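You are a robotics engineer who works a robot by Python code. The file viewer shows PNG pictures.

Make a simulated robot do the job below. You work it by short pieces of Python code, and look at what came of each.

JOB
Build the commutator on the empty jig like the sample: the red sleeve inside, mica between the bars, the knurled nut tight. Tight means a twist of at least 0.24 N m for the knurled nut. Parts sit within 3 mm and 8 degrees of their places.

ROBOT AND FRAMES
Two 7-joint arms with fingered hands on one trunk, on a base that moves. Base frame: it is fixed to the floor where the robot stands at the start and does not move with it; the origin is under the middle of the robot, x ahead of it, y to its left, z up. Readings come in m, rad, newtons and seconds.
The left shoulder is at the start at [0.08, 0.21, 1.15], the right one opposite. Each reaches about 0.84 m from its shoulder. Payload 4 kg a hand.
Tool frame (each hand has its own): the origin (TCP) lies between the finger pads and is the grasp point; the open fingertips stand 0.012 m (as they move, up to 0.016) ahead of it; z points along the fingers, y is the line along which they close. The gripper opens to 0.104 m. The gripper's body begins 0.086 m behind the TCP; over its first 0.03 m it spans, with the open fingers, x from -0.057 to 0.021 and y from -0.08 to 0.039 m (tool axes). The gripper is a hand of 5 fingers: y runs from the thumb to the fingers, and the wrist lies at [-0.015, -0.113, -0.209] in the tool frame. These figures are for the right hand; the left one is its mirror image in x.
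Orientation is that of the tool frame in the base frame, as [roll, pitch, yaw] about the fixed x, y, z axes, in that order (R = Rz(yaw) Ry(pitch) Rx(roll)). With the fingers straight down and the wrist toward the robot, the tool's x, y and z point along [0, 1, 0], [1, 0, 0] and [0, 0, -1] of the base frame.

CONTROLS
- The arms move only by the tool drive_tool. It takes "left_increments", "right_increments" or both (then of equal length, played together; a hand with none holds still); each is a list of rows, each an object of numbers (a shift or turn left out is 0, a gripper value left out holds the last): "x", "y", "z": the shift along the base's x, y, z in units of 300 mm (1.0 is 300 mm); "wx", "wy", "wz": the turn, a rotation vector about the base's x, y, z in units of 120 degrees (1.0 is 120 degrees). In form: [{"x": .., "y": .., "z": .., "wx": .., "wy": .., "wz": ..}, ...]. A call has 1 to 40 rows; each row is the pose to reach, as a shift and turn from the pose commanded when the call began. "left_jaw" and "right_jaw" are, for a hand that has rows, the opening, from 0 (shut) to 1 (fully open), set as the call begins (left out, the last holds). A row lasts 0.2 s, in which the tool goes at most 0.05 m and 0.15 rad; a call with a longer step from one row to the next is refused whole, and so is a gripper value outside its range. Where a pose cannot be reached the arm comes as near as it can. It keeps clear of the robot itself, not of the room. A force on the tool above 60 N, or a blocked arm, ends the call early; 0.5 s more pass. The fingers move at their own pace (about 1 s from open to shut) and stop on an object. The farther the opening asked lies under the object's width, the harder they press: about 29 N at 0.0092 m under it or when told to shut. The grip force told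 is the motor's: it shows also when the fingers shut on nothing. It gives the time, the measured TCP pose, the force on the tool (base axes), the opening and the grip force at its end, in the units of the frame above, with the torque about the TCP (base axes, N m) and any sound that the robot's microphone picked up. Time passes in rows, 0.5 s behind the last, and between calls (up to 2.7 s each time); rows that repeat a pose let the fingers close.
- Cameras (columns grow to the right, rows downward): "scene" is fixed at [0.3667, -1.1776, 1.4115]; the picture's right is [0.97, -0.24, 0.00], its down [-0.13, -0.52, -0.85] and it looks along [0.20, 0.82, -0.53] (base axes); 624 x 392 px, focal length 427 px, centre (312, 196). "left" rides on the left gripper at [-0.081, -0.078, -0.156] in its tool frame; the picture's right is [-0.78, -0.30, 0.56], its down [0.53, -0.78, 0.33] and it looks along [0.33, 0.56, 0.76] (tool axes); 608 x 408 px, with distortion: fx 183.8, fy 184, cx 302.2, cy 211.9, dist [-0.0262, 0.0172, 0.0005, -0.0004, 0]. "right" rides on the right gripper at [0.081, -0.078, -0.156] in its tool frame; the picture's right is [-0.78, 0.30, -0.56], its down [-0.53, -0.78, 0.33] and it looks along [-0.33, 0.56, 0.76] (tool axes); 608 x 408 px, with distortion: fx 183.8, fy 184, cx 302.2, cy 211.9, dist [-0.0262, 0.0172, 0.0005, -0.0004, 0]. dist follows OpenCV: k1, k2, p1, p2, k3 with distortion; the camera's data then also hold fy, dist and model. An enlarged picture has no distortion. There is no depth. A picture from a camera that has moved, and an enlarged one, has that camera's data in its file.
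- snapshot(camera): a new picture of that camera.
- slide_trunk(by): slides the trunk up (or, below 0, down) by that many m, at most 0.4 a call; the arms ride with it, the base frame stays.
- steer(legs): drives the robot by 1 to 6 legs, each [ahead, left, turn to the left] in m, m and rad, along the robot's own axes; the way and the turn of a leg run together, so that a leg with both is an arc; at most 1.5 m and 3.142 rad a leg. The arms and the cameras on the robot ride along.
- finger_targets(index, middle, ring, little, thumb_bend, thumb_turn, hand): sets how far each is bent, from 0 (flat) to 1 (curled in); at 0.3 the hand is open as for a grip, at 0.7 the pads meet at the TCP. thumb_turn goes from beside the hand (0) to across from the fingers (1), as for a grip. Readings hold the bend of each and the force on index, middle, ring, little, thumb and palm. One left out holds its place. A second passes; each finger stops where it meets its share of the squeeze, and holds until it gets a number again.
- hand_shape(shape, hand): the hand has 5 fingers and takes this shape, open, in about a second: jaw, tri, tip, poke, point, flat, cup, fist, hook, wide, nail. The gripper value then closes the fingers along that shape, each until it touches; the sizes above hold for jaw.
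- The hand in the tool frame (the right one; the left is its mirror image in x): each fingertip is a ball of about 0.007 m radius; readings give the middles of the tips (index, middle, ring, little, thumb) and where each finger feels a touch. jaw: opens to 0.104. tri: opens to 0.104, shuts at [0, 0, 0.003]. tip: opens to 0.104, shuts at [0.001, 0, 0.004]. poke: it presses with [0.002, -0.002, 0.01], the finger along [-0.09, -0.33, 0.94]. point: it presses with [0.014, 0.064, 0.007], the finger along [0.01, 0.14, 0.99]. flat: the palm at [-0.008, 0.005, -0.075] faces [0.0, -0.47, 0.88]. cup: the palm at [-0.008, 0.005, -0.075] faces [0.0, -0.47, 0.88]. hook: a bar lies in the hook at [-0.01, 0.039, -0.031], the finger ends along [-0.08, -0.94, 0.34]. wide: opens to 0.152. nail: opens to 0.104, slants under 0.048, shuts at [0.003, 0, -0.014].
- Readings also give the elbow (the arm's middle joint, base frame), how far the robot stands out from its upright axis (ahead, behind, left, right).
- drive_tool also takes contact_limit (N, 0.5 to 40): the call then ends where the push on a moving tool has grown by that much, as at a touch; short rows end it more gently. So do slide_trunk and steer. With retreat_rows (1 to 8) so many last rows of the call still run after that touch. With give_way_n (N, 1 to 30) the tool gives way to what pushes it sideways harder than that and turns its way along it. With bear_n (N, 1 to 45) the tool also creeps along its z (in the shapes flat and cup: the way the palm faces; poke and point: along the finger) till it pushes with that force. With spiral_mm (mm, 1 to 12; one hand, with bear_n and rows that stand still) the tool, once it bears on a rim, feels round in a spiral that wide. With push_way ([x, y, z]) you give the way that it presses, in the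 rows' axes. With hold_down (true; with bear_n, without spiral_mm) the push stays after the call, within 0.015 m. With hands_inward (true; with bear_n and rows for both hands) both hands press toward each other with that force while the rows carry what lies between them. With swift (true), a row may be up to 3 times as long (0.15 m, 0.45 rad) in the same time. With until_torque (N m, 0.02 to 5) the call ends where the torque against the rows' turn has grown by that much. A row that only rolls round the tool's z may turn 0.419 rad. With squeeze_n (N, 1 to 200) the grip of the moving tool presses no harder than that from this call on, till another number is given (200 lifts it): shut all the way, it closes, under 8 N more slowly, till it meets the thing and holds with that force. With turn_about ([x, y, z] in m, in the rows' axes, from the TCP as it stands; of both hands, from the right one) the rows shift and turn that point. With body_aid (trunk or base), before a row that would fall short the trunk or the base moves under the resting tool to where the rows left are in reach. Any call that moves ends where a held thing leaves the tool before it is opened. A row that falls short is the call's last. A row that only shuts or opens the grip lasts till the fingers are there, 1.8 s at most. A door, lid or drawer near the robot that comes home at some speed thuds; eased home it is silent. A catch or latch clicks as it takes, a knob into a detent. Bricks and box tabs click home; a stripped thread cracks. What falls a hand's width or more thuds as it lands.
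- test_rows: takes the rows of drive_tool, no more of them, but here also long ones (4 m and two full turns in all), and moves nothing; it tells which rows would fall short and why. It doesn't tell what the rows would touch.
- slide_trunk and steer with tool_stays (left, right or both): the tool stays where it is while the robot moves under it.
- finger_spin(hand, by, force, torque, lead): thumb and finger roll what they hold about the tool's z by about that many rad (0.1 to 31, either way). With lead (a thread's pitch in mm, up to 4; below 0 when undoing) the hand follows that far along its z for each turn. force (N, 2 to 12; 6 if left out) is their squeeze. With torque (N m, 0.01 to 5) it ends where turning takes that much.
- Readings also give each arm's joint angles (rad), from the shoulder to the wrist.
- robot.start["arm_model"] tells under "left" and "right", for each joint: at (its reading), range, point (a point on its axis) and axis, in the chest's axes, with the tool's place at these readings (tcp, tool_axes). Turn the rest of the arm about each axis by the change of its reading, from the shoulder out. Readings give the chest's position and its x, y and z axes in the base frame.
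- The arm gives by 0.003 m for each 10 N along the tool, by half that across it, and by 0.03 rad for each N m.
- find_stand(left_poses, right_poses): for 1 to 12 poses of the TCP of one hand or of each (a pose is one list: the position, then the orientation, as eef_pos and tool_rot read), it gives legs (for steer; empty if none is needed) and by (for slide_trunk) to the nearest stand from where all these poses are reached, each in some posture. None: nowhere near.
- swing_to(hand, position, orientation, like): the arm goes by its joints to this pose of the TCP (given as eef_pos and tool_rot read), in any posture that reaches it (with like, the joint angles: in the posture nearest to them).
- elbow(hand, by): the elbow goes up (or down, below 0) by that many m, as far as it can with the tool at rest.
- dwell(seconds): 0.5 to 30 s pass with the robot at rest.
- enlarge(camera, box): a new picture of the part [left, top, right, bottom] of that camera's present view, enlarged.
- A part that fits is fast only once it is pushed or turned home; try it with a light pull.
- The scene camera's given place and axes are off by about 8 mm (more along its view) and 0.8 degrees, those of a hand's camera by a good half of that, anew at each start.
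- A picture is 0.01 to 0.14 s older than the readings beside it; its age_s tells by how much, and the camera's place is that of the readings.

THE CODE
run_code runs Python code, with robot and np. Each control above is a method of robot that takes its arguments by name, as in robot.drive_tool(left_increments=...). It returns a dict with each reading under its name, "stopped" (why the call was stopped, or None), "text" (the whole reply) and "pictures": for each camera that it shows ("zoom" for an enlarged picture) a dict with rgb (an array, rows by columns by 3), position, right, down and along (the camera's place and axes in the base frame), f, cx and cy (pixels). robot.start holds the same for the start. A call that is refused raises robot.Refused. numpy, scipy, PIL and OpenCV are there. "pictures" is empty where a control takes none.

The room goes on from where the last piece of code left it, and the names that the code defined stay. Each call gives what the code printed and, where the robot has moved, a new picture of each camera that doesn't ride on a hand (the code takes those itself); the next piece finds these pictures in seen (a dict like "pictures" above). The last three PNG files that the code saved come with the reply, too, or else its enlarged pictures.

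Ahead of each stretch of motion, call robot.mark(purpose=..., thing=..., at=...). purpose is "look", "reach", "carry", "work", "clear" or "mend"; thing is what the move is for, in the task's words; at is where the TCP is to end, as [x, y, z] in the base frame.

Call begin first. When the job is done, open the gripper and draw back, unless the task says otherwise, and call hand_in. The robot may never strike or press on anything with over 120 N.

Request:
begin()

```text
The code runs in /workdir/runs/start0.
t: 0.0
left_eef_pos: [0.5019, -0.1013, 1.1648]
left_tool_rot: [-3.14, 0.0, 1.571]
left_ft_force: [0.5, 0.0, -1.3]
left_torque: [-0.01, 0.04, -0.02]
left_opening: 0.104
left_grasp_force: 0.2
left_shape: jaw
left_bend: [0.3, 0.3, 0.3, 0.3, 0.3, 0.97]
left_finger forces: [0.0, 0.0, 0.0, 0.1, 0.0, 0.0]
left_fingertips: [[-0.0062, 0.0579, 0.0025], [0.0115, 0.059, 0.0036], [0.0276, 0.0598, 0.0001], [0.0431, 0.0572, -0.0188], [-0.0003, -0.059, 0.0017]]
left_joint angles: [-0.881, 1.492, 0.188, 1.155, -0.724, -2.014, 0.288]
left_elbow: [0.2698, -0.022, 1.1067]
right_eef_pos: [0.328, -0.4618, 1.1361]
right_tool_rot: [-3.141, -0.002, 1.572]
right_ft_force: [0.0, -0.2, 0.3]
right_torque: [-0.02, -0.03, -0.02]
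right_opening: 0.1035
right_grasp_force: 0.1
right_shape: jaw
right_bend: [0.3, 0.3, 0.3, 0.3, 0.3, 0.97]
right_finger forces: [0.0, 0.1, 0.0, 0.0, 0.0, 0.1]
right_fingertips: [[0.0063, 0.0583, 0.0023], [-0.0106, 0.0591, 0.0046], [-0.0286, 0.0584, -0.0005], [-0.0427, 0.0573, -0.0193], [0.0003, -0.0587, 0.002]]
right_joint angles: [1.55, 1.4, -0.49, 1.74, 1.485, -2.012, 0.031]
right_elbow: [0.0776, -0.5023, 1.0841]
trunk travel left (down, up): [-0.525, 0.315]
robot x, y, heading: [0.0005, 0.0024, 0.004]
stands out: [0.578, 0.27, 0.298, 0.561]
chest position: [0.0022, -0.0033, 1.1504]
chest axes: [[1.0, 0.0, -0.002], [0.0, 1.0, 0.0022], [0.002, -0.0022, 1.0]]
at 0 s; pictures: scene
```

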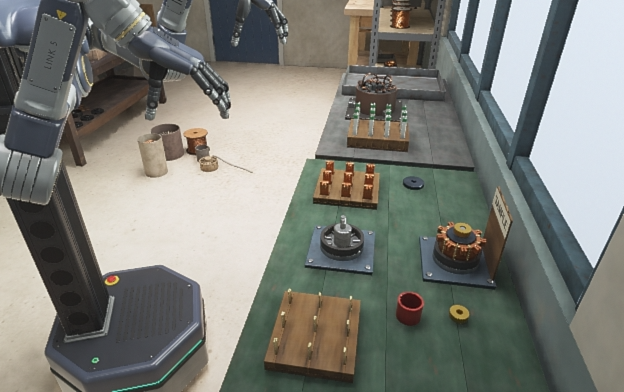

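```python
import os, json
from PIL import Image
print(os.getcwd())
print({k:(v if k not in('pictures','text') else None) for k,v in robot.start.items()})
p=robot.start['pictures']['scene']
print({k:v for k,v in p.items() if k!='rgb'})
def save(pic,name):
    Image.fromarray(np.asarray(pic['rgb']).astype(np.uint8)).save(name)
r=robot.enlarge(camera='scene',box=[290,140,530,300])
print(r['text'])
z=r['pictures']['zoom']; print({k:v for k,v in z.items() if k!='rgb'}, z['rgb'].shape)
save(z,'a.png')
r=robot.enlarge(camera='scene',box=[250,270,490,392]); save(r['pictures']['zoom'],'b.png')
```

```text
/workdir/runs/start0
{'stopped': None, 'text': None, 't': 0.0, 'left_eef_pos': [0.5019, -0.1013, 1.1648], 'left_tool_rot': [-3.14, 0.0, 1.571], 'left_ft_force': [0.5, 0.0, -1.3], 'left_torque': [-0.01, 0.04, -0.02], 'left_opening': 0.104, 'left_grasp_force': 0.2, 'left_shape': 'jaw', 'left_bend': [0.3, 0.3, 0.3, 0.3, 0.3, 0.97], 'left_finger forces': [0.0, 0.0, 0.0, 0.1, 0.0, 0.0], 'left_fingertips': [[-0.0062, 0.0579, 0.0025], [0.0115, 0.059, 0.0036], [0.0276, 0.0598, 0.0001], [0.0431, 0.0572, -0.0188], [-0.0003, -0.059, 0.0017]], 'left_joint angles': [-0.881, 1.492, 0.188, 1.155, -0.724, -2.014, 0.288], 'left_elbow': [0.2698, -0.022, 1.1067], 'right_eef_pos': [0.328, -0.4618, 1.1361], 'right_tool_rot': [-3.141, -0.002, 1.572], 'right_ft_force': [0.0, -0.2, 0.3], 'right_torque': [-0.02, -0.03, -0.02], 'right_opening': 0.1035, 'right_grasp_force': 0.1, 'right_shape': 'jaw', 'right_bend': [0.3, 0.3, 0.3, 0.3, 0.3, 0.97], 'right_finger forces': [0.0, 0.1, 0.0, 0.0, 0.0, 0.1], 'right_fingertips': [[0.0063, 0.0583, 0.0023], [-0.0106, 0.0591, 0.0046], [-0.0286, 0.0584, -0.0005], [-0.0427, 0.0573, -0.0193], [0.0003, -0.0587, 0.002]], 'right_joint angles': [1.55, 1.4, -0.49, 1.74, 1.485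, -2.012, 0.031], 'right_elbow': [0.0776, -0.5023, 1.0841], 'trunk travel left (down, up)': [-0.525, 0.315], 'robot x, y, heading': [0.0005, 0.0024, 0.004], 'stands out': [0.578, 0.27, 0.298, 0.561], 'chest position': [0.0022, -0.0033, 1.1504], 'chest axes': [[1.0, 0.0, -0.002], [0.0, 1.0, 0.0022], [0.002, -0.0022, 1.0]], 'pictures': None, 'arm_model': {'left': {'at': [-0.88052, 1.49295, 0.1878, 1.15506, -0.72484, -2.01446, 0.28833], 'range': [[-1.8675, 1.8675], [-1.15192, 2.16421], [-2.56563, 2.56563], [0.03491, 2.56563], [-2.86234, 2.86234], [-2.00713, 2.00713], [-3.00197, 3.00197]], 'point': [[0.0776, 0.2127, 0.0698], [0.0777, 0.2125, -0.0002], [0.1349, 0.1433, -0.0069], [0.2644, -0.0194, -0.0422], [0.2957, -0.0292, 0.0502], [0.3836, -0.081, 0.2268], [0.4258, -0.0812, 0.1711]], 'axis': [[-0.002, 0.0022, 1.0], [-0.7711, -0.6367, -0.0001], [-0.6349, 0.7689, 0.0748], [-0.7487, -0.6363, 0.186], [-0.4308, 0.2538, -0.866], [-0.2265, -0.9593, -0.1684], [-0.6041, 0.0027, 0.7969]], 'slides': [False, False, False, False, False, False, False], 'tcp': [0.4976, -0.0967, 0.018], 'tool_axes': [[-0.0001, 1.0, -0.0034], [1.0, 0.0001, 0.0028], [0.0028, -0.0034, -1.0]]}, 'right': {'at': [1.55055, 1.40063, -0.49026, 1.74062, 1.48545, -2.01254, 0.03072], 'range': [[-1.8675, 1.8675], [-1.15192, 2.16421], [-2.56563, 2.56563], [0.03491, 2.56563], [-2.86234, 2.86234], [-2.00713, 2.00713], [-3.00197, 3.00197]], 'point': [[0.0776, -0.2073, 0.0707], [0.0777, -0.2075, 0.0007], [0.0796, -0.2962, -0.0143], [0.0744, -0.5004, -0.0669], [0.1167, -0.4776, 0.0186], [0.211, -0.4714, 0.1994], [0.2532, -0.4715, 0.1436]], 'axis': [[0.002, -0.0022, -1.0], [-0.9998, -0.0203, -0.0019], [0.0203, -0.9857, -0.1672], [-0.8813, -0.0966, 0.4626], [0.4619, 0.0306, 0.8864], [0.0244, -0.9995, 0.0218], [0.604, -0.0027,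 -0.797]], 'slides': [False, False, False, False, False, False, False], 'tcp': [0.325, -0.4571, -0.0096], 'tool_axes': [[0.0001, 1.0, -0.0033], [1.0, 0.0, 0.0028], [0.0028, -0.0033, -1.0]]}}}
{'position': array([ 0.3667, -1.1776,  1.4115]), 'right': array([ 0.9704, -0.2417,  0.    ]), 'down': array([-0.129 , -0.5179, -0.8457]), 'along': array([ 0.2044,  0.8206, -0.5337]), 'f': 427.1, 'cx': 312.0, 'cy': 196.0, 'age_s': 0.059}
2.45 times; it has an f, cx and cy of its own
{'position': array([ 0.3667, -1.1776,  1.4115]), 'right': array([ 0.9704, -0.2417,  0.    ]), 'down': array([-0.129 , -0.5179, -0.8457]), 'along': array([ 0.2044,  0.8206, -0.5337]), 'f': 1046.3, 'cx': 71.9, 'cy': 137.2, 'age_s': 0.059} (392, 624, 3)
at 0 s; pictures: a.png, b.png
```

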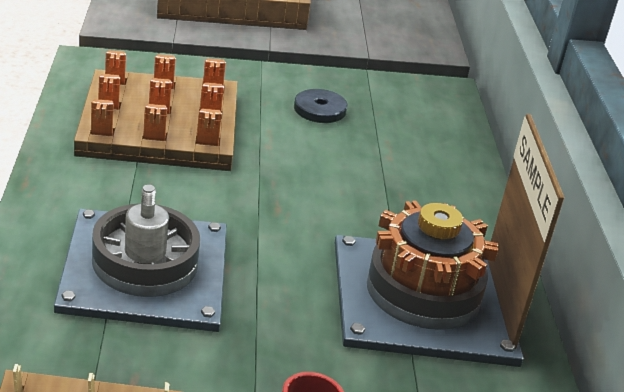

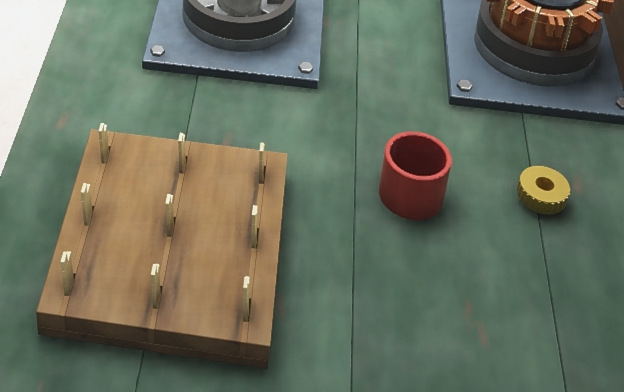

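```python
def zoom(cam,box,name):
    r=robot.enlarge(camera=cam,box=box); z=r['pictures']['zoom']; save(z,name); return z
Z={}
Z['jig']=zoom('scene',[295,205,395,275],'a.png')
Z['sample']=zoom('scene',[410,205,520,290],'b.png')
Z['bars']=zoom('scene',[300,150,400,215],'c.png')
for k in Z: print(k,Z[k]['f'],Z[k]['cx'],Z[k]['cy'],Z[k]['rgb'].shape)
```

```text
jig 2391.6 127.2 -50.4 (392, 624, 3)
sample 1969.5 -393.6 -41.5 (392, 624, 3)
bars 2575.6 82.8 277.4 (392, 624, 3)
at 0 s; pictures: a.png, b.png, c.png
```

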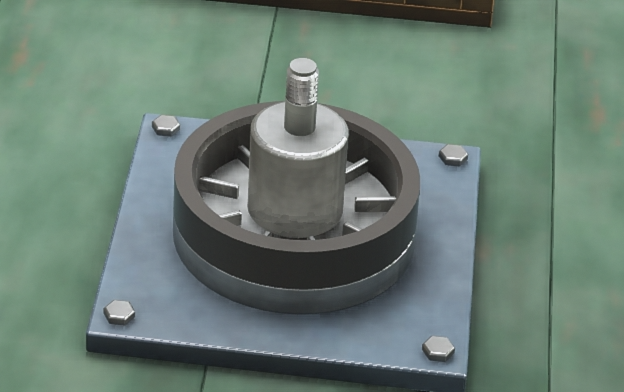

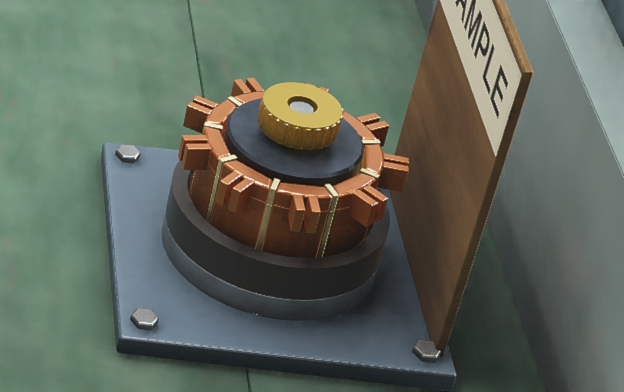

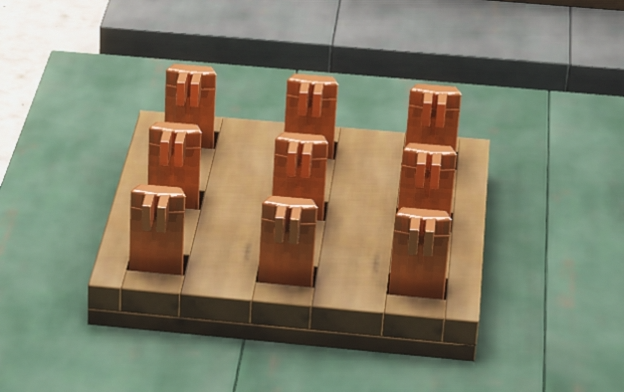

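```python
Z['mica']=zoom('scene',[255,280,375,385],'a.png')
S0={}
for c in ['left','right']:
    r=robot.snapshot(camera=c); S0[c]=r['pictures'][c]; print(r['text']); print({k:v for k,v in S0[c].items() if k!='rgb'})
save(S0['left'],'b.png'); save(S0['right'],'c.png')
```

```text
taken
{'position': array([ 0.424 , -0.1842,  1.3207]), 'right': array([-0.2961, -0.7758, -0.5572]), 'down': array([-0.7773,  0.5347, -0.3314]), 'along': array([ 0.555 ,  0.335 , -0.7614]), 'f': 183.8, 'cx': 302.2, 'cy': 211.9, 'fy': 184.0, 'dist': array([-0.0262,  0.0172,  0.0005, -0.0004,  0.    ]), 'model': 'radial', 'age_s': 0.019}
taken
{'position': array([ 0.2513, -0.3801,  1.2928]), 'right': array([ 0.2974, -0.7762,  0.556 ]), 'down': array([-0.7769, -0.5351, -0.3315]), 'along': array([ 0.5549, -0.3334, -0.7623]), 'f': 183.8, 'cx': 302.2, 'cy': 211.9, 'fy': 184.0, 'dist': array([-0.0262,  0.0172,  0.0005, -0.0004,  0.    ]), 'model': 'radial', 'age_s': 0.022}
at 0 s; pictures: a.png, b.png, c.png
```

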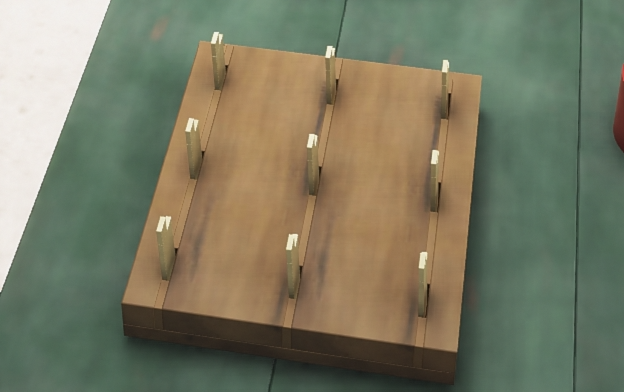

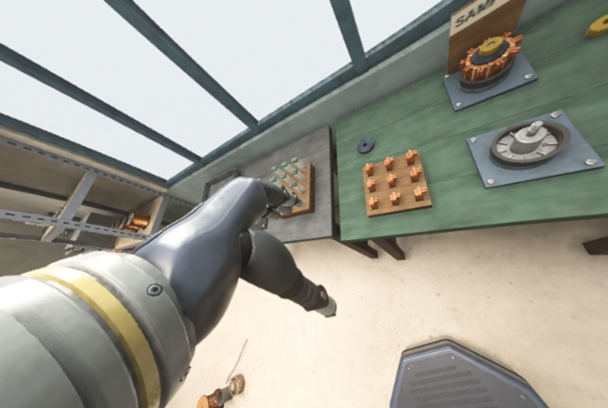

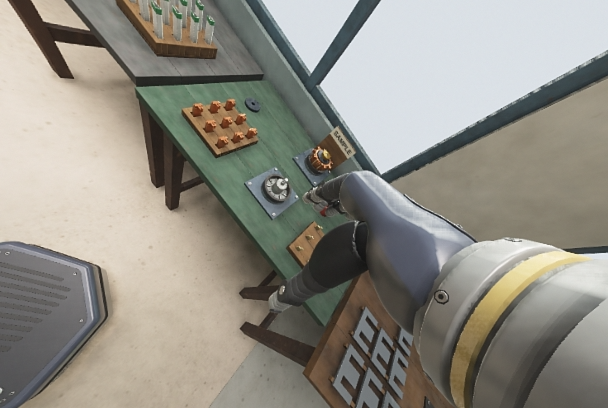

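```python
Z['Ljig']=zoom('left',[460,100,608,200],'a.png')
Z['Lsam']=zoom('left',[430,15,560,115],'b.png')
Z['Lbars']=zoom('left',[340,130,460,225],'c.png')
for k in ['Ljig','Lsam','Lbars']: print(k,{a:b for a,b in Z[k].items() if a!='rgb'},Z[k]['rgb'].shape)
```

```text
Ljig {'position': array([ 0.424 , -0.1842,  1.3207]), 'right': array([-0.2961, -0.7758, -0.5572]), 'down': array([-0.7773,  0.5347, -0.3314]), 'along': array([ 0.555 ,  0.335 , -0.7614]), 'f': 743.1, 'cx': -610.7, 'cy': 456.4, 'age_s': 0.019} (410, 608, 3)
Lsam {'position': array([ 0.424 , -0.1842,  1.3207]), 'right': array([-0.2961, -0.7758, -0.5572]), 'down': array([-0.7773,  0.5347, -0.3314]), 'along': array([ 0.555 ,  0.335 , -0.7614]), 'f': 740.7, 'cx': -462.0, 'cy': 791.9, 'age_s': 0.019} (410, 608, 3)
Lbars {'position': array([ 0.424 , -0.1842,  1.3207]), 'right': array([-0.2961, -0.7758, -0.5572]), 'down': array([-0.7773,  0.5347, -0.3314]), 'along': array([ 0.555 ,  0.335 , -0.7614]), 'f': 785.1, 'cx': -117.8, 'cy': 353.3, 'age_s': 0.019} (410, 608, 3)
at 0 s; pictures: a.png, b.png, c.png
```

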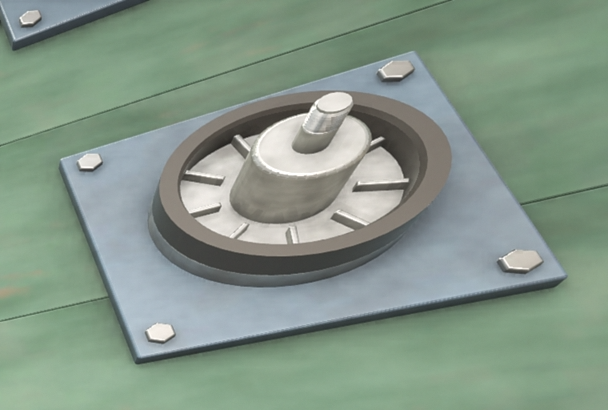

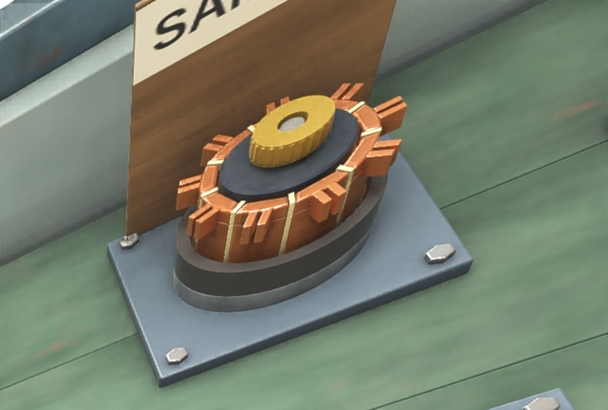

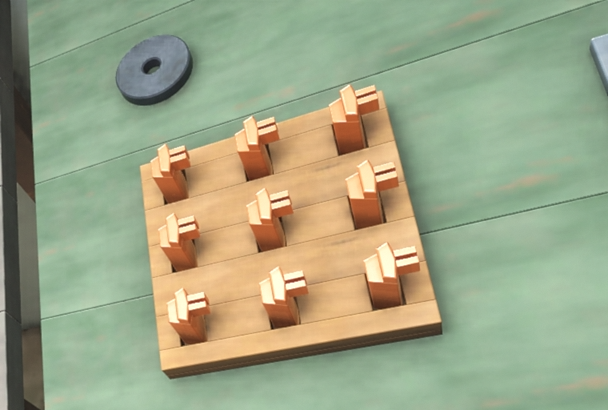

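```python
Z['Rjig']=zoom('right',[235,135,355,225],'a.png')
Z['Rbars']=zoom('right',[170,85,280,165],'b.png')
Z['Rmica']=zoom('right',[270,195,370,275],'c.png')
```

```text
at 0 s; pictures: a.png, b.png, c.png
```

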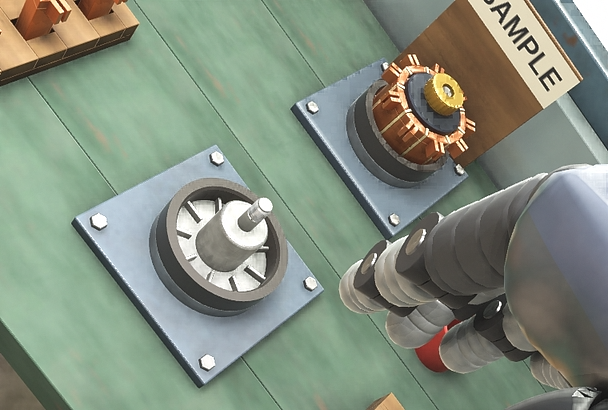

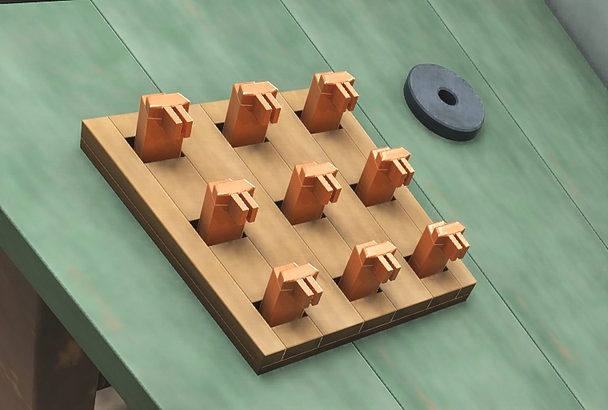

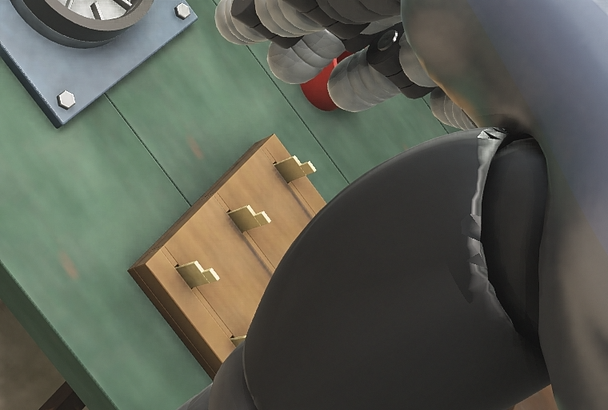

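```python
import cv2
def ray(p,u,v):
    if 'dist' in p:
        K=np.array([[p['f'],0,p['cx']],[0,p['fy'],p['cy']],[0,0,1]])
        x,y=cv2.undistortPoints(np.array([[[u,v]]],float),K,np.array(p['dist']))[0,0]
    else:
        x=(u-p['cx'])/p['f']; y=(v-p['cy'])/p['f']
    d=np.array(p['along'])+x*np.array(p['right'])+y*np.array(p['down'])
    return np.array(p['position']),d/np.linalg.norm(d)
def proj(p,X):
    X=np.atleast_2d(X)-p['position']
    c=np.stack([X@p['right'],X@p['down'],X@p['along']],1)
    if 'dist' in p:
        K=np.array([[p['f'],0,p['cx']],[0,p['fy'],p['cy']],[0,0,1]])
        return cv2.projectPoints(c,np.zeros(3),np.zeros(3),K,np.array(p['dist']))[0][:,0]
    return np.stack([p['cx']+p['f']*c[:,0]/c[:,2],p['cy']+p['f']*c[:,1]/c[:,2]],1)
def tri(obs):
    A=np.zeros((3,3));b=np.zeros(3);R=[]
    for p,uv in obs:
        o,d=ray(p,*uv);M=np.eye(3)-np.outer(d,d);A+=M;b+=M@o;R.append((o,M))
    X=np.linalg.solve(A,b)
    return X,[round(1000*np.linalg.norm(M@(X-o)),1) for o,M in R]
def onz(p,uv,z):
    o,d=ray(p,*uv);return o+d*(z-o[2])/d[2]
np.set_printoptions(precision=4,suppress=True,linewidth=150)
OB={
'b-+':[('jig',(166,124)),('Ljig',(160,332)),('Rjig',(99,221))],
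'b++':[('jig',(453,154)),('Ljig',(90,160)),('Rjig',(217,157))],
'b--':[('jig',(119,310)),('Ljig',(521,260)),('Rjig',(207,362))],
'b+-':[('jig',(438,347)),('Ljig',(396,68)),('Rjig',(311,284))],
'stud':[('jig',(303,66)),('Ljig',(334,102)),('Rjig',(265,204))],
's-+':[('sample',(128,152)),('Lsam',(177,355)),('Rjig',(313,106))],
's--':[('sample',(144,318)),('Lsam',(440,253)),('Rjig',(394,219))],
'sstud':[('sample',(302,105)),('Lsam',(292,123)),('Rjig',(447,91))],
'rack--':[('bars',(89,287)),('Lbars',(441,319)),('Rbars',(260,359))],
'rack-+':[('bars',(141,111)),('Lbars',(161,369)),('Rbars',(82,120))],
'rack+-':[('bars',(477,322)),('Lbars',(383,91)),('Rbars',(476,282))],
}
for k,o in OB.items():
    print(k,*tri([(Z[a],b) for a,b in o]), '| LR',*tri([(Z[a],b) for a,b in o[1:]]))
print('cap',tri([(Z['Lbars'],(151,65)),(Z['Rbars'],(448,96))]))
```

```text
b-+ [ 0.5742 -0.3998  0.818 ] [np.float64(2.9), np.float64(4.0), np.float64(4.1)] | LR [ 0.5671 -0.3964  0.8302] [np.float64(1.8), np.float64(1.8)]
b++ [ 0.6831 -0.4463  0.8162] [np.float64(3.6), np.float64(5.3), np.float64(5.5)] | LR [ 0.6697 -0.44    0.8329] [np.float64(2.1), np.float64(2.1)]
b-- [ 0.5285 -0.5071  0.8169] [np.float64(2.2), np.float64(4.1), np.float64(4.3)] | LR [ 0.5223 -0.5005  0.8306] [np.float64(1.8), np.float64(1.8)]
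b+- [ 0.6374 -0.5545  0.8151] [np.float64(2.9), np.float64(4.9), np.float64(4.9)] | LR [ 0.6269 -0.5457  0.83  ] [np.float64(2.2), np.float64(2.2)]
stud [ 0.606  -0.476   0.8932] [np.float64(3.6), np.float64(4.6), np.float64(4.2)] | LR [ 0.5971 -0.4703  0.9042] [np.float64(1.6), np.float64(1.6)]
s-+ [ 0.7959 -0.4945  0.8143] [np.float64(4.7), np.float64(6.5), np.float64(5.9)] | LR [ 0.7752 -0.485   0.8338] [np.float64(1.5), np.float64(1.5)]
s-- [ 0.7503 -0.6026  0.8128] [np.float64(4.0), np.float64(6.4), np.float64(6.1)] | LR [ 0.7317 -0.5888  0.8325] [np.float64(1.9), np.float64(1.9)]
sstud [ 0.8284 -0.5718  0.8909] [np.float64(5.7), np.float64(6.6), np.float64(6.1)] | LR [ 0.8068 -0.5598  0.9059] [np.float64(1.9), np.float64(1.9)]
rack-- [ 0.5882 -0.2841  0.8251] [np.float64(3.7), np.float64(4.3), np.float64(5.8)] | LR [ 0.5817 -0.2838  0.8339] [np.float64(4.1), np.float64(4.1)]
rack-+ [ 0.6479 -0.1449  0.8277] [np.float64(4.4), np.float64(4.0), np.float64(4.7)] | LR [ 0.6389 -0.1476  0.838 ] [np.float64(2.5), np.float64(2.5)]
rack+- [ 0.7374 -0.3476  0.8234] [np.float64(4.8), np.float64(5.6), np.float64(5.4)] | LR [ 0.7215 -0.3446  0.8396] [np.float64(1.9), np.float64(1.9)]
cap (array([ 0.8553, -0.2574,  0.8336]), [np.float64(2.0), np.float64(2.0)])
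at 0 s; pictures: none, as the robot has not moved
```

```python
from scipy.spatial.transform import Rotation as Rot
from scipy.optimize import least_squares
AM=robot.start['arm_model']
def skew(a): return np.array([[0,-a[2],a[1]],[a[2],0,-a[0]],[-a[1],a[0],0]])
def rodr(a,t):
    K=skew(a);return np.eye(3)+np.sin(t)*K+(1-np.cos(t))*K@K
ARM={}
for h in AM:
    m=AM[h];ax=np.array(m['axis']);ax/=np.linalg.norm(ax,axis=1)[:,None]
    ARM[h]=dict(q0=np.array(m['at']),rng=np.array(m['range']),pt=np.array(m['point']),ax=ax,tcp=np.array(m['tcp']),R=Rot.from_matrix(np.array(m['tool_axes']).T).as_matrix())
def fk(h,q,full=False):
    a=ARM[h];R=np.eye(3);t=np.zeros(3);P=[];A=[]
    for i in range(7):
        P.append(R@a['pt'][i]+t);A.append(R@a['ax'][i])
        Ri=rodr(a['ax'][i],q[i]-a['q0'][i]);ti=a['pt'][i]-Ri@a['pt'][i]
        t=R@ti+t;R=R@Ri
    p=R@a['tcp']+t;Rt=R@a['R']
    if full: return p,Rt,np.array(P),np.array(A)
    return p,Rt
for h in ARM:
    p,R,P,A=fk(h,np.zeros(7),True);print(h,p,'\n',R,'\n',P,'\n',A)
print([m for m in dir(robot) if not m.startswith('_')])
```

```text
left [ 0.0441  0.1957 -0.8355] 
 [[ 0.0001  0.7998 -0.6003]
 [ 1.     -0.0014 -0.0016]
 [-0.0021 -0.6003 -0.7998]] 
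 [[ 0.0776  0.2127  0.0698]
 [ 0.0777  0.2125 -0.0002]
 [ 0.078   0.2123 -0.0902]
 [ 0.0584  0.2119 -0.3002]
 [ 0.0785  0.2117 -0.3962]
 [ 0.0789  0.2112 -0.6001]
 [ 0.079   0.211  -0.67  ]] 
 [[-0.002   0.0022  1.    ]
 [-0.0001 -1.      0.0022]
 [-0.002   0.0022  1.    ]
 [-0.0001 -1.      0.0022]
 [-0.0019  0.0023  1.    ]
 [-0.     -1.      0.0022]
 [-0.002   0.0022  1.    ]]
right [ 0.0439 -0.1945 -0.8348] 
 [[-0.      0.7998 -0.6003]
 [ 1.     -0.0014 -0.0019]
 [-0.0023 -0.6002 -0.7998]] 
 [[ 0.0776 -0.2073  0.0707]
 [ 0.0778 -0.2075  0.0007]
 [ 0.078  -0.2076 -0.0893]
 [ 0.0583 -0.2081 -0.2993]
 [ 0.0785 -0.2084 -0.3953]
 [ 0.0788 -0.2089 -0.5993]
 [ 0.0789 -0.209  -0.6692]] 
 [[ 0.002  -0.0022 -1.    ]
 [ 0.0001 -1.      0.0023]
 [ 0.0019 -0.0023 -1.    ]
 [ 0.0001 -1.      0.0023]
 [ 0.0019 -0.0023 -1.    ]
 [-0.     -1.      0.0023]
 [ 0.0019 -0.0024 -1.    ]]
['Refused', 'start']
at 0 s; pictures: none, as the robot has not moved
```

```python
R0=np.array([[0,1,0],[1,0,0],[0,0,-1.]]).T
def Rz(a): return rodr(np.array([0,0,1.]),a)
def Rtool(yaw): return Rz(yaw)@R0
def ik(h,p,R,q,it=60,marg=0.05):
    lo=ARM[h]['rng'][:,0]+marg;hi=ARM[h]['rng'][:,1]-marg
    q=np.clip(np.array(q,float),lo,hi)
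    for k in range(it):
        pp,RR,P,A=fk(h,q,True)
        e=np.r_[p-pp,0.3*Rot.from_matrix(R@RR.T).as_rotvec()]
        if np.linalg.norm(e)<3e-4: return q,True
        J=np.vstack([np.cross(A,pp-P).T,0.3*A.T])
        free=np.ones(7,bool)
        for _ in range(3):
            Jf=J*free
            dq=Jf.T@np.linalg.solve(Jf@Jf.T+1e-4*np.eye(6),e)
            bad=((q<=lo+1e-9)&(dq<0))|((q>=hi-1e-9)&(dq>0))
            if not bad.any():break
            free&=~bad
        dq*=min(1,0.3/max(1e-9,np.abs(dq).max()))
        q=np.clip(q+dq,lo,hi)
    return q,False
def yawrange(h,p):
    q0=np.array([0.3,0.3,-0.3,1.2,0,-1.0,0]) if h=='right' else np.array([0.3,0.3,-0.3,1.2,0,-1.0,0])
    sg=1 if h=='right' else -1
    q,ok=ik(h,p,Rtool(sg*0.5),q0,200)
    if not ok: return None
    out=[]
    for s in(-1,1):
        qq=q.copy();a=sg*0.5
        while abs(a)<5:
            q2,ok=ik(h,p,Rtool(a+s*0.087),qq)
            if not ok:break
            qq=q2;a+=s*0.087
        out.append(int(np.degrees(a)))
    return out
for dz in(-0.35,-0.45,-0.55):
  for x in(0.32,0.38,0.45):
    print(dz,x,[ (y,yawrange('right',np.array([x,y,dz]))) for y in(-0.3,-0.15,0,0.15,0.25)])
p=robot.start['pictures']['scene']
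for uv in[(306,159),(222,390),(472,172)]: 
    X=onz(p,uv,0.803); d=X-np.array([0.606,-0.477,0]); a=np.radians(-23.1)
    print(X, d[0]*np.cos(a)+d[1]*np.sin(a), -d[0]*np.sin(a)+d[1]*np.cos(a))
```

```text
-0.35 0.32 [(-0.3, [-105, 223]), (-0.15, [-140, 262]), (0, [-175, 262]), (0.15, [-125, 247]), (0.25, [-61, 168])]
-0.35 0.38 [(-0.3, [-230, 208]), (-0.15, [-205, 238]), (0, [-170, 247]), (0.15, [-120, 208]), (0.25, [-51, 148])]
-0.35 0.45 [(-0.3, [-210, 193]), (-0.15, [-190, 218]), (0, [-155, 223]), (0.15, [-81, 153]), (0.25, [-36, 123])]
-0.45 0.32 [(-0.3, [-120, 223]), (-0.15, [-140, 267]), (0, [-145, 257]), (0.15, [-110, 223]), (0.25, [-41, 153])]
-0.45 0.38 [(-0.3, [-225, 203]), (-0.15, [-200, 233]), (0, [-160, 233]), (0.15, [-86, 168]), (0.25, [-31, 128])]
-0.45 0.45 [(-0.3, [-200, 178]), (-0.15, [-180, 208]), (0, [-140, 203]), (0.15, [-61, 133]), (0.25, [-16, 103])]
-0.55 0.32 [(-0.3, [-120, 208]), (-0.15, [-130, 252]), (0, [-115, 238]), (0.15, [-66, 163]), (0.25, [-11, 123])]
-0.55 0.38 [(-0.3, [-210, 183]), (-0.15, [-95, 213]), (0, [-135, 208]), (0.15, [-51, 133]), (0.25, [-1, 103])]
-0.55 0.45 [(-0.3, [-175, 133]), (-0.15, [-155, 173]), (0, [-95, 138]), (0.15, [-31, 103]), (0.25, [18, 68])]
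[ 0.6336 -0.0293  0.803 ] -0.15026423484247092 0.4225920002460826
[ 0.3278 -0.7558  0.803 ] -0.1465300900937388 -0.36555907396816334
[ 1.0866 -0.2274  0.803 ] 0.34414964126346564 0.41810656268399765
at 0 s; pictures: none, as the robot has not moved
```

```python
def row(d,w=(0,0,0)):
    return dict(x=float(d[0]/0.3),y=float(d[1]/0.3),z=float(d[2]/0.3),wx=float(w[0]/np.radians(120)),wy=float(w[1]/np.radians(120)),wz=float(w[2]/np.radians(120)))
pl=np.array(robot.start['left_eef_pos'])
for sg in(1,-1):
    rows=[row(np.array([0.42,0,0.77])-pl)]+[row(np.array([0.42,0,0.77])-pl,(0,0,sg*np.radians(a))) for a in range(15,241,15)]
    r=robot.test_rows(left_increments=rows)
    print(sg,r['text']); print({k:v for k,v in r.items() if k not in('text',)})
```

```text
1 left hand would fall short: row 13, 14, 15, 16, 17 (row 13: joint 7 at its end (1 is at the shoulder); short by 0.0 m and 0.227 rad; another posture of the arm reaches the last pose; with body_aid the robot looks for a place from which the rows are in reach)
left fingertips at the last pose, as now bent (base frame): [[0.385, -0.046, 0.768], [0.399, -0.056, 0.767], [0.413, -0.065, 0.771], [0.428, -0.07, 0.79], [0.449, 0.052, 0.769]]
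{'stopped': None, 'left hand would fall short': 'row 13, 14, 15, 16, 17 (row 13: joint 7 at its end (1 is at the shoulder); short by 0.0 m and 0.227 rad; another posture of the arm reaches the last pose; with body_aid the robot looks for a place from which the rows are in reach)', 'left fingertips at the last pose, as now bent (base frame)': [[0.385, -0.046, 0.768], [0.399, -0.056, 0.767], [0.413, -0.065, 0.771], [0.428, -0.07, 0.79], [0.449, 0.052, 0.769]], 'pictures': {}}
-1 every row is in reach
left fingertips at the last pose, as now bent (base frame): [[0.395, 0.054, 0.768], [0.38, 0.046, 0.767], [0.365, 0.039, 0.771], [0.353, 0.029, 0.79], [0.449, -0.05, 0.769]]
{'stopped': None, 'every row is in reach': '', 'left fingertips at the last pose, as now bent (base frame)': [[0.395, 0.054, 0.768], [0.38, 0.046, 0.767], [0.365, 0.039, 0.771], [0.353, 0.029, 0.79], [0.449, -0.05, 0.769]], 'pictures': {}}
at 0 s; pictures: scene
```

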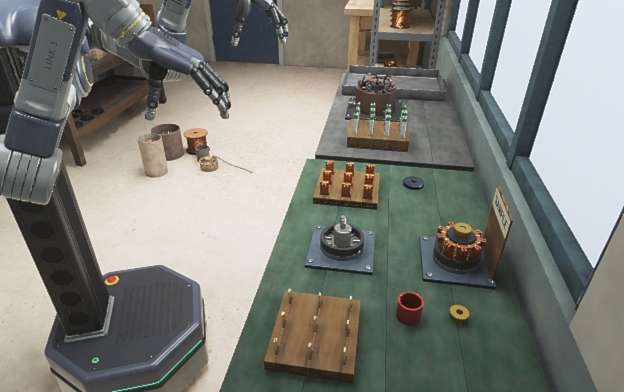

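```python
pr=np.array(robot.start['right_eef_pos'])
for zz in(0.88,0.78):
  for hand,p0 in(('left',pl),('right',pr)):
    for sg in(1,-1):
        d=np.array([0.42,0,zz])-p0
        rows=[row(d)]+[row(d,(0,0,sg*np.radians(a))) for a in range(15,241,15)]
        kw={hand+'_increments':rows}
        if hand=='right': kw['left_increments']=[row(np.array([0.42,0.28,1.0])-pl)]*len(rows)
        r=robot.test_rows(**kw)
        print(zz,hand,sg,r['text'].split('\n')[0][:170])
  for tgt in([0.66,-0.19,zz-0.06],):
    print(robot.test_rows(right_increments=[row(np.array(tgt)-pr)],left_increments=[row(np.array([0.58,0.30,zz-0.06])-pl)])['text'][:100])
```

```text
0.88 left 1 left hand would fall short: row 13, 14, 15, 16, 17 (row 13: joint 6, 7 at its end (1 is at the shoulder); short by 0.001 m and 0.122 rad; another posture of the arm reach
0.88 left -1 every row is in reach
0.88 right 1 right hand would fall short: row 1, 2 (row 1: the arm would meet the other arm; short by 0.045 m and 0.0 rad; another posture of the arm reaches the last pose; with body_
0.88 right -1 right hand would fall short: row 1, 2, 9, 10, 11, 12, 13, 14, 15, 16, 17 (row 1: the arm would meet the other arm; short by 0.045 m and 0.0 rad; another posture of the ar
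every row is in reach
left fingertips at the last pose, as now bent (base frame): [[0.637, 0.295, 0.
0.78 left 1 left hand would fall short: row 13, 14, 15, 16, 17 (row 13: joint 7 at its end (1 is at the shoulder); short by 0.0 m and 0.209 rad; another posture of the arm reaches th
0.78 left -1 every row is in reach
0.78 right 1 every row is in reach
0.78 right -1 right hand would fall short: row 8, 9, 10, 11, 12, 13, 14, 15, 16, 17 (row 8: joint 6, 7 at its end (1 is at the shoulder); short by 0.001 m and 0.087 rad; another postur
every row is in reach
left fingertips at the last pose, as now bent (base frame): [[0.637, 0.295, 0.
at 0 s; pictures: scene
```

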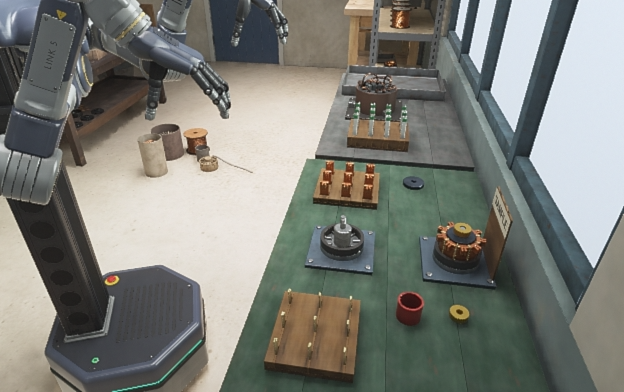

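```python
Z['sleeve']=zoom('scene',[385,275,489,340],'a.png')
Z['cap']=zoom('scene',[365,150,469,215],'b.png')
th=np.radians(-23.1)-0.004
V=np.array([[np.sin(th)/th,-(1-np.cos(th))/th],[(1-np.cos(th))/th,np.sin(th)/th]])
al=np.linalg.solve(V,Rz(-0.004)[:2,:2]@np.array([0.22-0.0005,-0.312-0.0024]))
print(al,th)
robot.mark(purpose='reach',thing='red sleeve',at=[0.34,-0.865,1.136])
r=robot.steer(legs=[[float(al[0]),float(al[1]),float(th)]])
print(r['text'])
ST=r
```

```text
[ 0.2794 -0.2665] -0.40717105721069013
t: 3.0
left_eef_pos: [0.6405, -0.6049, 1.1665]
left_tool_rot: [-3.14, -0.002, 1.171]
left_ft_force: [0.1, 0.0, 0.5]
left_torque: [-0.03, -0.02, 0.02]
left_opening: 0.104
left_grasp_force: 0.1
left_shape: jaw
left_bend: [0.3, 0.3, 0.3, 0.3, 0.3, 0.97]
left_finger forces: [0.0, 0.0, 0.1, 0.0, 0.0, 0.0]
left_fingertips: [[-0.0062, 0.0579, 0.0025], [0.0115, 0.059, 0.0036], [0.0276, 0.0598, 0.0001], [0.0431, 0.0572, -0.0188], [-0.0003, -0.059, 0.0017]]
left_joint angles: [-0.88, 1.494, 0.188, 1.155, -0.724, -2.016, 0.288]
left_elbow: [0.4553, -0.437, 1.1052]
right_eef_pos: [0.341, -0.8686, 1.1361]
right_tool_rot: [-3.14, -0.001, 1.171]
right_ft_force: [-0.2, 0.8, -1.4]
right_torque: [-0.03, 0.02, 0.01]
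right_opening: 0.1035
right_grasp_force: 0.1
right_shape: jaw
right_bend: [0.3, 0.3, 0.3, 0.3, 0.3, 0.97]
right_finger forces: [0.0, 0.0, 0.0, 0.0, 0.0, 0.1]
right_fingertips: [[0.0063, 0.0583, 0.0023], [-0.0106, 0.0591, 0.0046], [-0.0286, 0.0584, -0.0005], [-0.0427, 0.0573, -0.0193], [0.0003, -0.0587, 0.002]]
right_joint angles: [1.55, 1.401, -0.49, 1.74, 1.487, -2.014, 0.031]
right_elbow: [0.0911, -0.8081, 1.0816]
trunk travel left (down, up): [-0.525, 0.315]
robot x, y, heading: [0.2172, -0.3149, -0.399]
stands out: [0.578, 0.27, 0.298, 0.561]
chest position: [0.2179, -0.319, 1.15]
chest axes: [[0.9211, -0.3893, -0.0019], [0.3893, 0.9211, 0.0021], [0.0009, -0.0027, 1.0]]
at 3 s; pictures: scene, a.png, b.png
```

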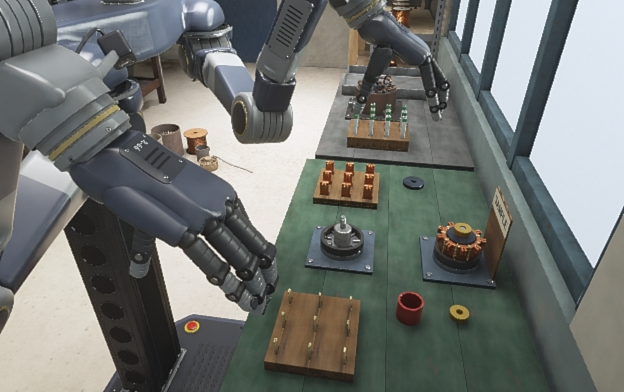

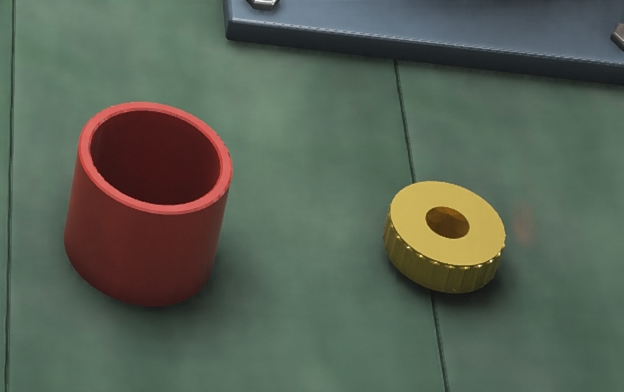

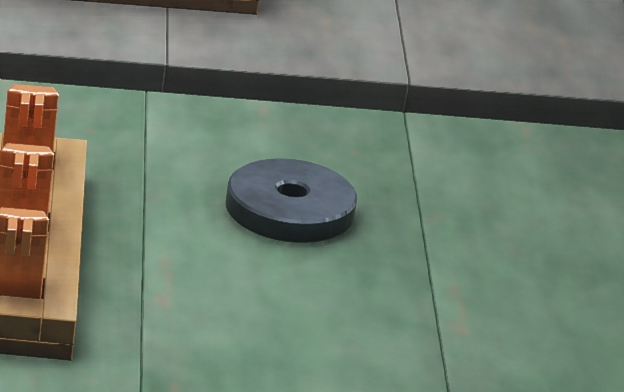

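```python
S1={}
for c in ['left','right']:
    r=robot.snapshot(camera=c); S1[c]=r['pictures'][c]
save(S1['left'],'b.png'); save(S1['right'],'c.png')
for c in S1: print(c,proj(S1[c],[[0.606,-0.477,0.85],[0.828,-0.572,0.87],[0.69,-0.246,0.85]]))
```

```text
left [[354.3198 324.0122]
 [315.2189 233.3501]
 [277.6893 358.8916]]
right [[  -18.621     89.6297]
 [  123.1482    45.0479]
 [-1584.8687  -636.9141]]
at 3 s; pictures: b.png, c.png
```

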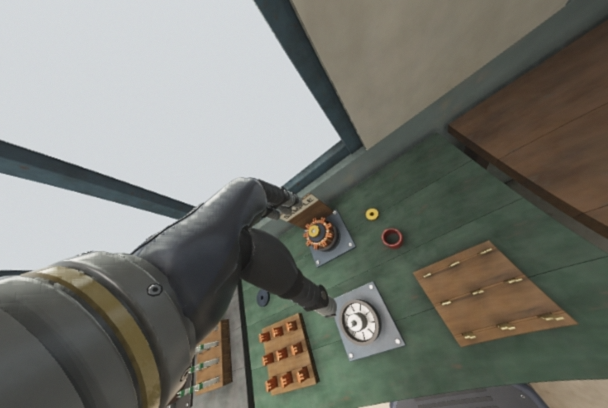

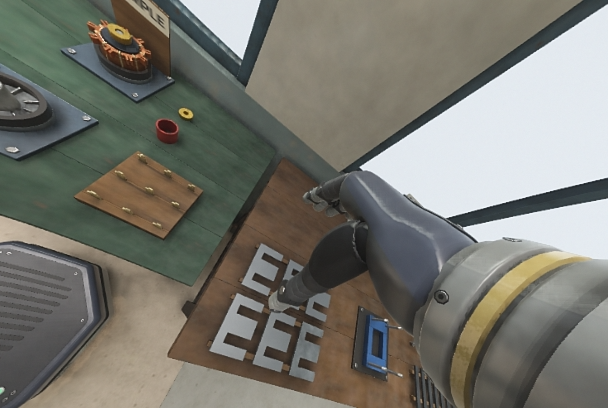

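```python
Z['L1jig']=zoom('left',[305,275,425,365],'a.png')
Z['L1sam']=zoom('left',[290,198,410,270],'b.png')
Z['L1bars']=zoom('left',[225,285,360,400],'c.png')
```

```text
at 3 s; pictures: a.png, b.png, c.png
```

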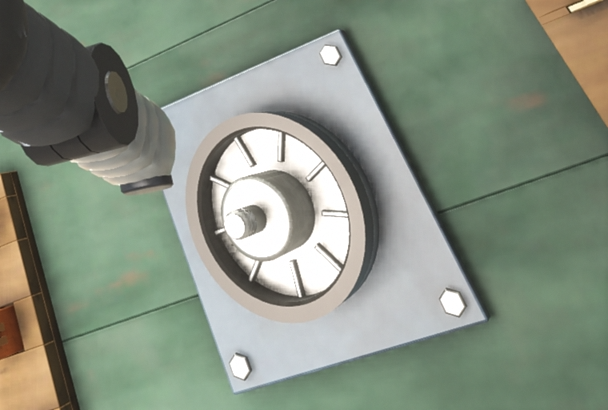

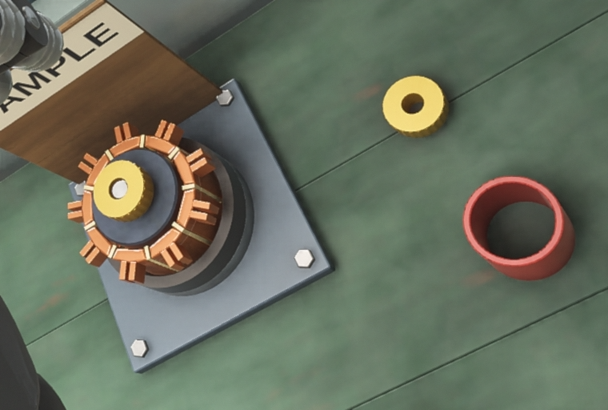

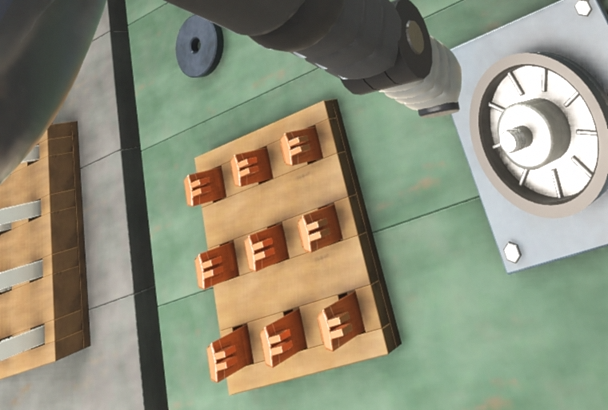

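```python
Z['L1mica']=zoom('left',[410,235,580,350],'a.png')
Z['R1mica']=zoom('right',[70,145,210,242],'b.png')
Z['R1sam']=zoom('right',[50,10,230,150],'c.png')
```

```text
at 3 s; pictures: a.png, b.png, c.png
```

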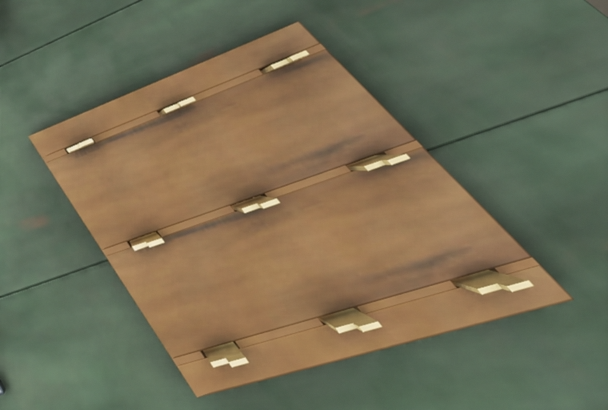

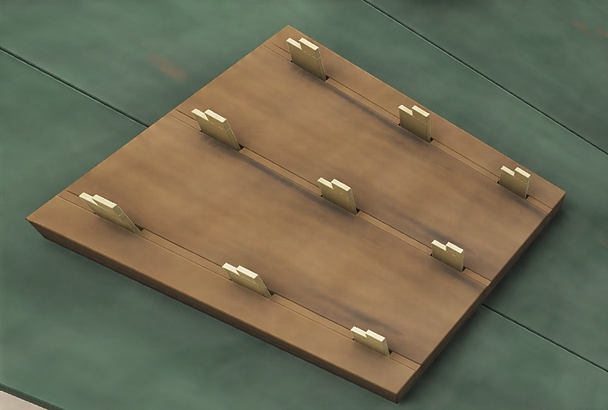

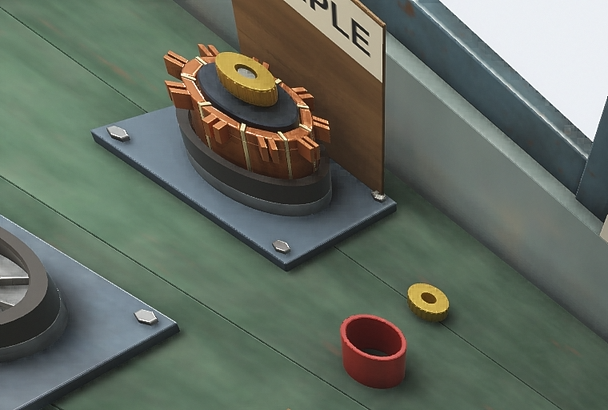

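```python
CAM={}  # picture key -> (camera, shot)
for k in Z:
    CAM[k]=('left','L1') if k.startswith('L1') else ('right','R1') if k.startswith('R1') else ('left','L0') if k.startswith('L') else ('right','R0') if k.startswith('R') else ('scene','S')
def add(name,*o): OB.setdefault(name,[]).extend(o)
add('b+-',('L1jig',(330,55)),('R1sam',(147,316)))
add('b--',('L1jig',(453,302)))
add('b-+',('L1jig',(240,366)),('L1bars',(512,252)))
add('stud',('L1jig',(235,224)))
add('s-+',('R1sam',(118,132)),('L1sam',(139,348)))
add('s--',('R1sam',(281,246)),('L1sam',(304,258)))
add('s+-',('R1sam',(379,194)),('L1sam',(225,97)),('sample',(427,349)))
add('sstud',('R1sam',(246,72)),('L1sam',(119,189)))
add('sleeve',('sleeve',(155,157)),('L1sam',(514,220)),('R1sam',(373,337)))
add('nut',('sleeve',(447,222)),('L1sam',(412,103)),('R1sam',(428,297)))
add('cap',('cap',(292,189)),('Lbars',(151,65)),('Rbars',(448,96)),('L1bars',(196,44)))
add('m-+',('mica',(199,41)),('L1mica',(197,396)),('R1mica',(26,218)),('Rmica',(128,270)))
add('m++',('mica',(482,75)),('L1mica',(29,136)),('R1mica',(288,24)),('Rmica',(273,134)))
add('m--',('mica',(122,303)),('L1mica',(571,298)),('R1mica',(397,392)))
add('m+-',('mica',(457,351)),('L1mica',(297,22)),('R1mica',(565,192)))
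add('rack+-',('L1bars',(324,100)));add('rack--',('L1bars',(389,353)));add('rack-+',('L1bars',(230,394)))
add('rack++',('L1bars',(195,158)),('bars',(490,140)),('Lbars',(140,166)))
def corr(p,c,s=None):
    # c: mount correction in camera frame (t, rotvec); s: shot correction in base frame
    M=np.array([p['right'],p['down'],p['along']]).T
    U_,_,Vt=np.linalg.svd(M);M=U_@Vt
    pos=np.array(p['position'])+M@c[:3];M=M@Rot.from_rotvec(c[3:]).as_matrix()
    if s is not None: pos=pos+s[:3];M=Rot.from_rotvec(s[3:]).as_matrix()@M
    q=dict(p);q.update(position=pos,right=M[:,0],down=M[:,1],along=M[:,2]);return q
def BA(OB,verbose=True,sshot=(0.0007,0.0015)):
    names=list(OB);shots=sorted({CAM[k][1] for n in OB for k,_ in OB[n]}-{'S'});cams=['scene','left','right']
    X0=np.array([tri([(Z[a],b) for a,b in OB[n]])[0] for n in names])
    x0=np.r_[np.zeros(18+6*len(shots)),X0.ravel()]
    def un(x):
        return {c:x[6*i:6*i+6] for i,c in enumerate(cams)},{s:x[18+6*i:24+6*i] for i,s in enumerate(shots)},dict(zip(names,x[18+6*len(shots):].reshape(-1,3)))
    keys={k for n in OB for k,_ in OB[n]}
    def res(x,det=False):
        C,S,P=un(x);pc={k:corr(Z[k],C[CAM[k][0]],S.get(CAM[k][1])) for k in keys};R=[];D={}
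        for n in names:
            for k,uv in OB[n]:
                e=proj(pc[k],P[n])[0]-uv;R.extend(e/1.0);D[n,k]=e
        if det:return D
        R.extend(C['scene']/np.array([.006,.006,.012,.01,.01,.01]))
        for c in('left','right'):R.extend(C[c]/np.array([.003,.003,.006,.006,.006,.006]))
        for s in shots:R.extend(S[s]/np.repeat(sshot,3))
        return np.array(R)
    o=least_squares(res,x0,loss='soft_l1',f_scale=2,x_scale=1e-3)
    C,S,P=un(o.x)
    if verbose:
        for c in C:print(c,C[c])
        for s in S:print(s,S[s])
        D=res(o.x,True);print('rms',np.sqrt(np.mean([e@e for e in D.values()])),[(k,e.round(1)) for k,e in D.items() if np.linalg.norm(e)>2.5])
    return C,S,P
C,SH,P=BA(OB)
for n in P:print(n,P[n])
```

```text
scene [ 0.0002  0.0069  0.0138 -0.0022  0.001  -0.0081]
left [-0.0023  0.0002  0.0009 -0.0017 -0.0056 -0.0034]
right [ 0.0036  0.0023  0.0017 -0.0032  0.0014 -0.0035]
L0 [-0.0003  0.0003 -0.      0.0006  0.0004  0.0002]
L1 [ 0.0002 -0.0003  0.0001 -0.0007 -0.0003  0.0001]
R0 [ 0.0006 -0.0003 -0.0001 -0.0002 -0.0005  0.0001]
R1 [-0.0005  0.0003  0.0001  0.0003  0.0006 -0.0001]
rms 1.6452882967180371 [(('rack--', 'Lbars'), array([-0. ,  2.9])), (('rack--', 'Rbars'), array([ 2.9, -2. ])), (('m-+', 'Rmica'), array([11.1, -5.2]))]
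b-+ [ 0.5782 -0.4021  0.8088]
b++ [ 0.6869 -0.4486  0.8089]
b-- [ 0.5319 -0.511   0.8093]
b+- [ 0.6407 -0.5572  0.8092]
stud [ 0.6096 -0.4795  0.886 ]
s-+ [ 0.7993 -0.4958  0.8089]
s-- [ 0.7531 -0.6046  0.8085]
sstud [ 0.8308 -0.573   0.8871]
rack-- [ 0.5928 -0.2846  0.8142]
rack-+ [ 0.6537 -0.1421  0.8151]
rack+- [ 0.7422 -0.3484  0.8153]
s+- [ 0.8616 -0.6511  0.8094]
sleeve [ 0.6721 -0.6873  0.8355]
nut [ 0.7596 -0.7115  0.8116]
cap [ 0.8846 -0.2563  0.8071]
m-+ [ 0.4619 -0.5927  0.8157]
m++ [ 0.5924 -0.6491  0.8184]
m-- [ 0.402  -0.7365  0.8175]
m+- [ 0.5321 -0.7913  0.8176]
rack++ [ 0.8036 -0.2055  0.8151]
at 3 s; pictures: none, as the robot has not moved
```

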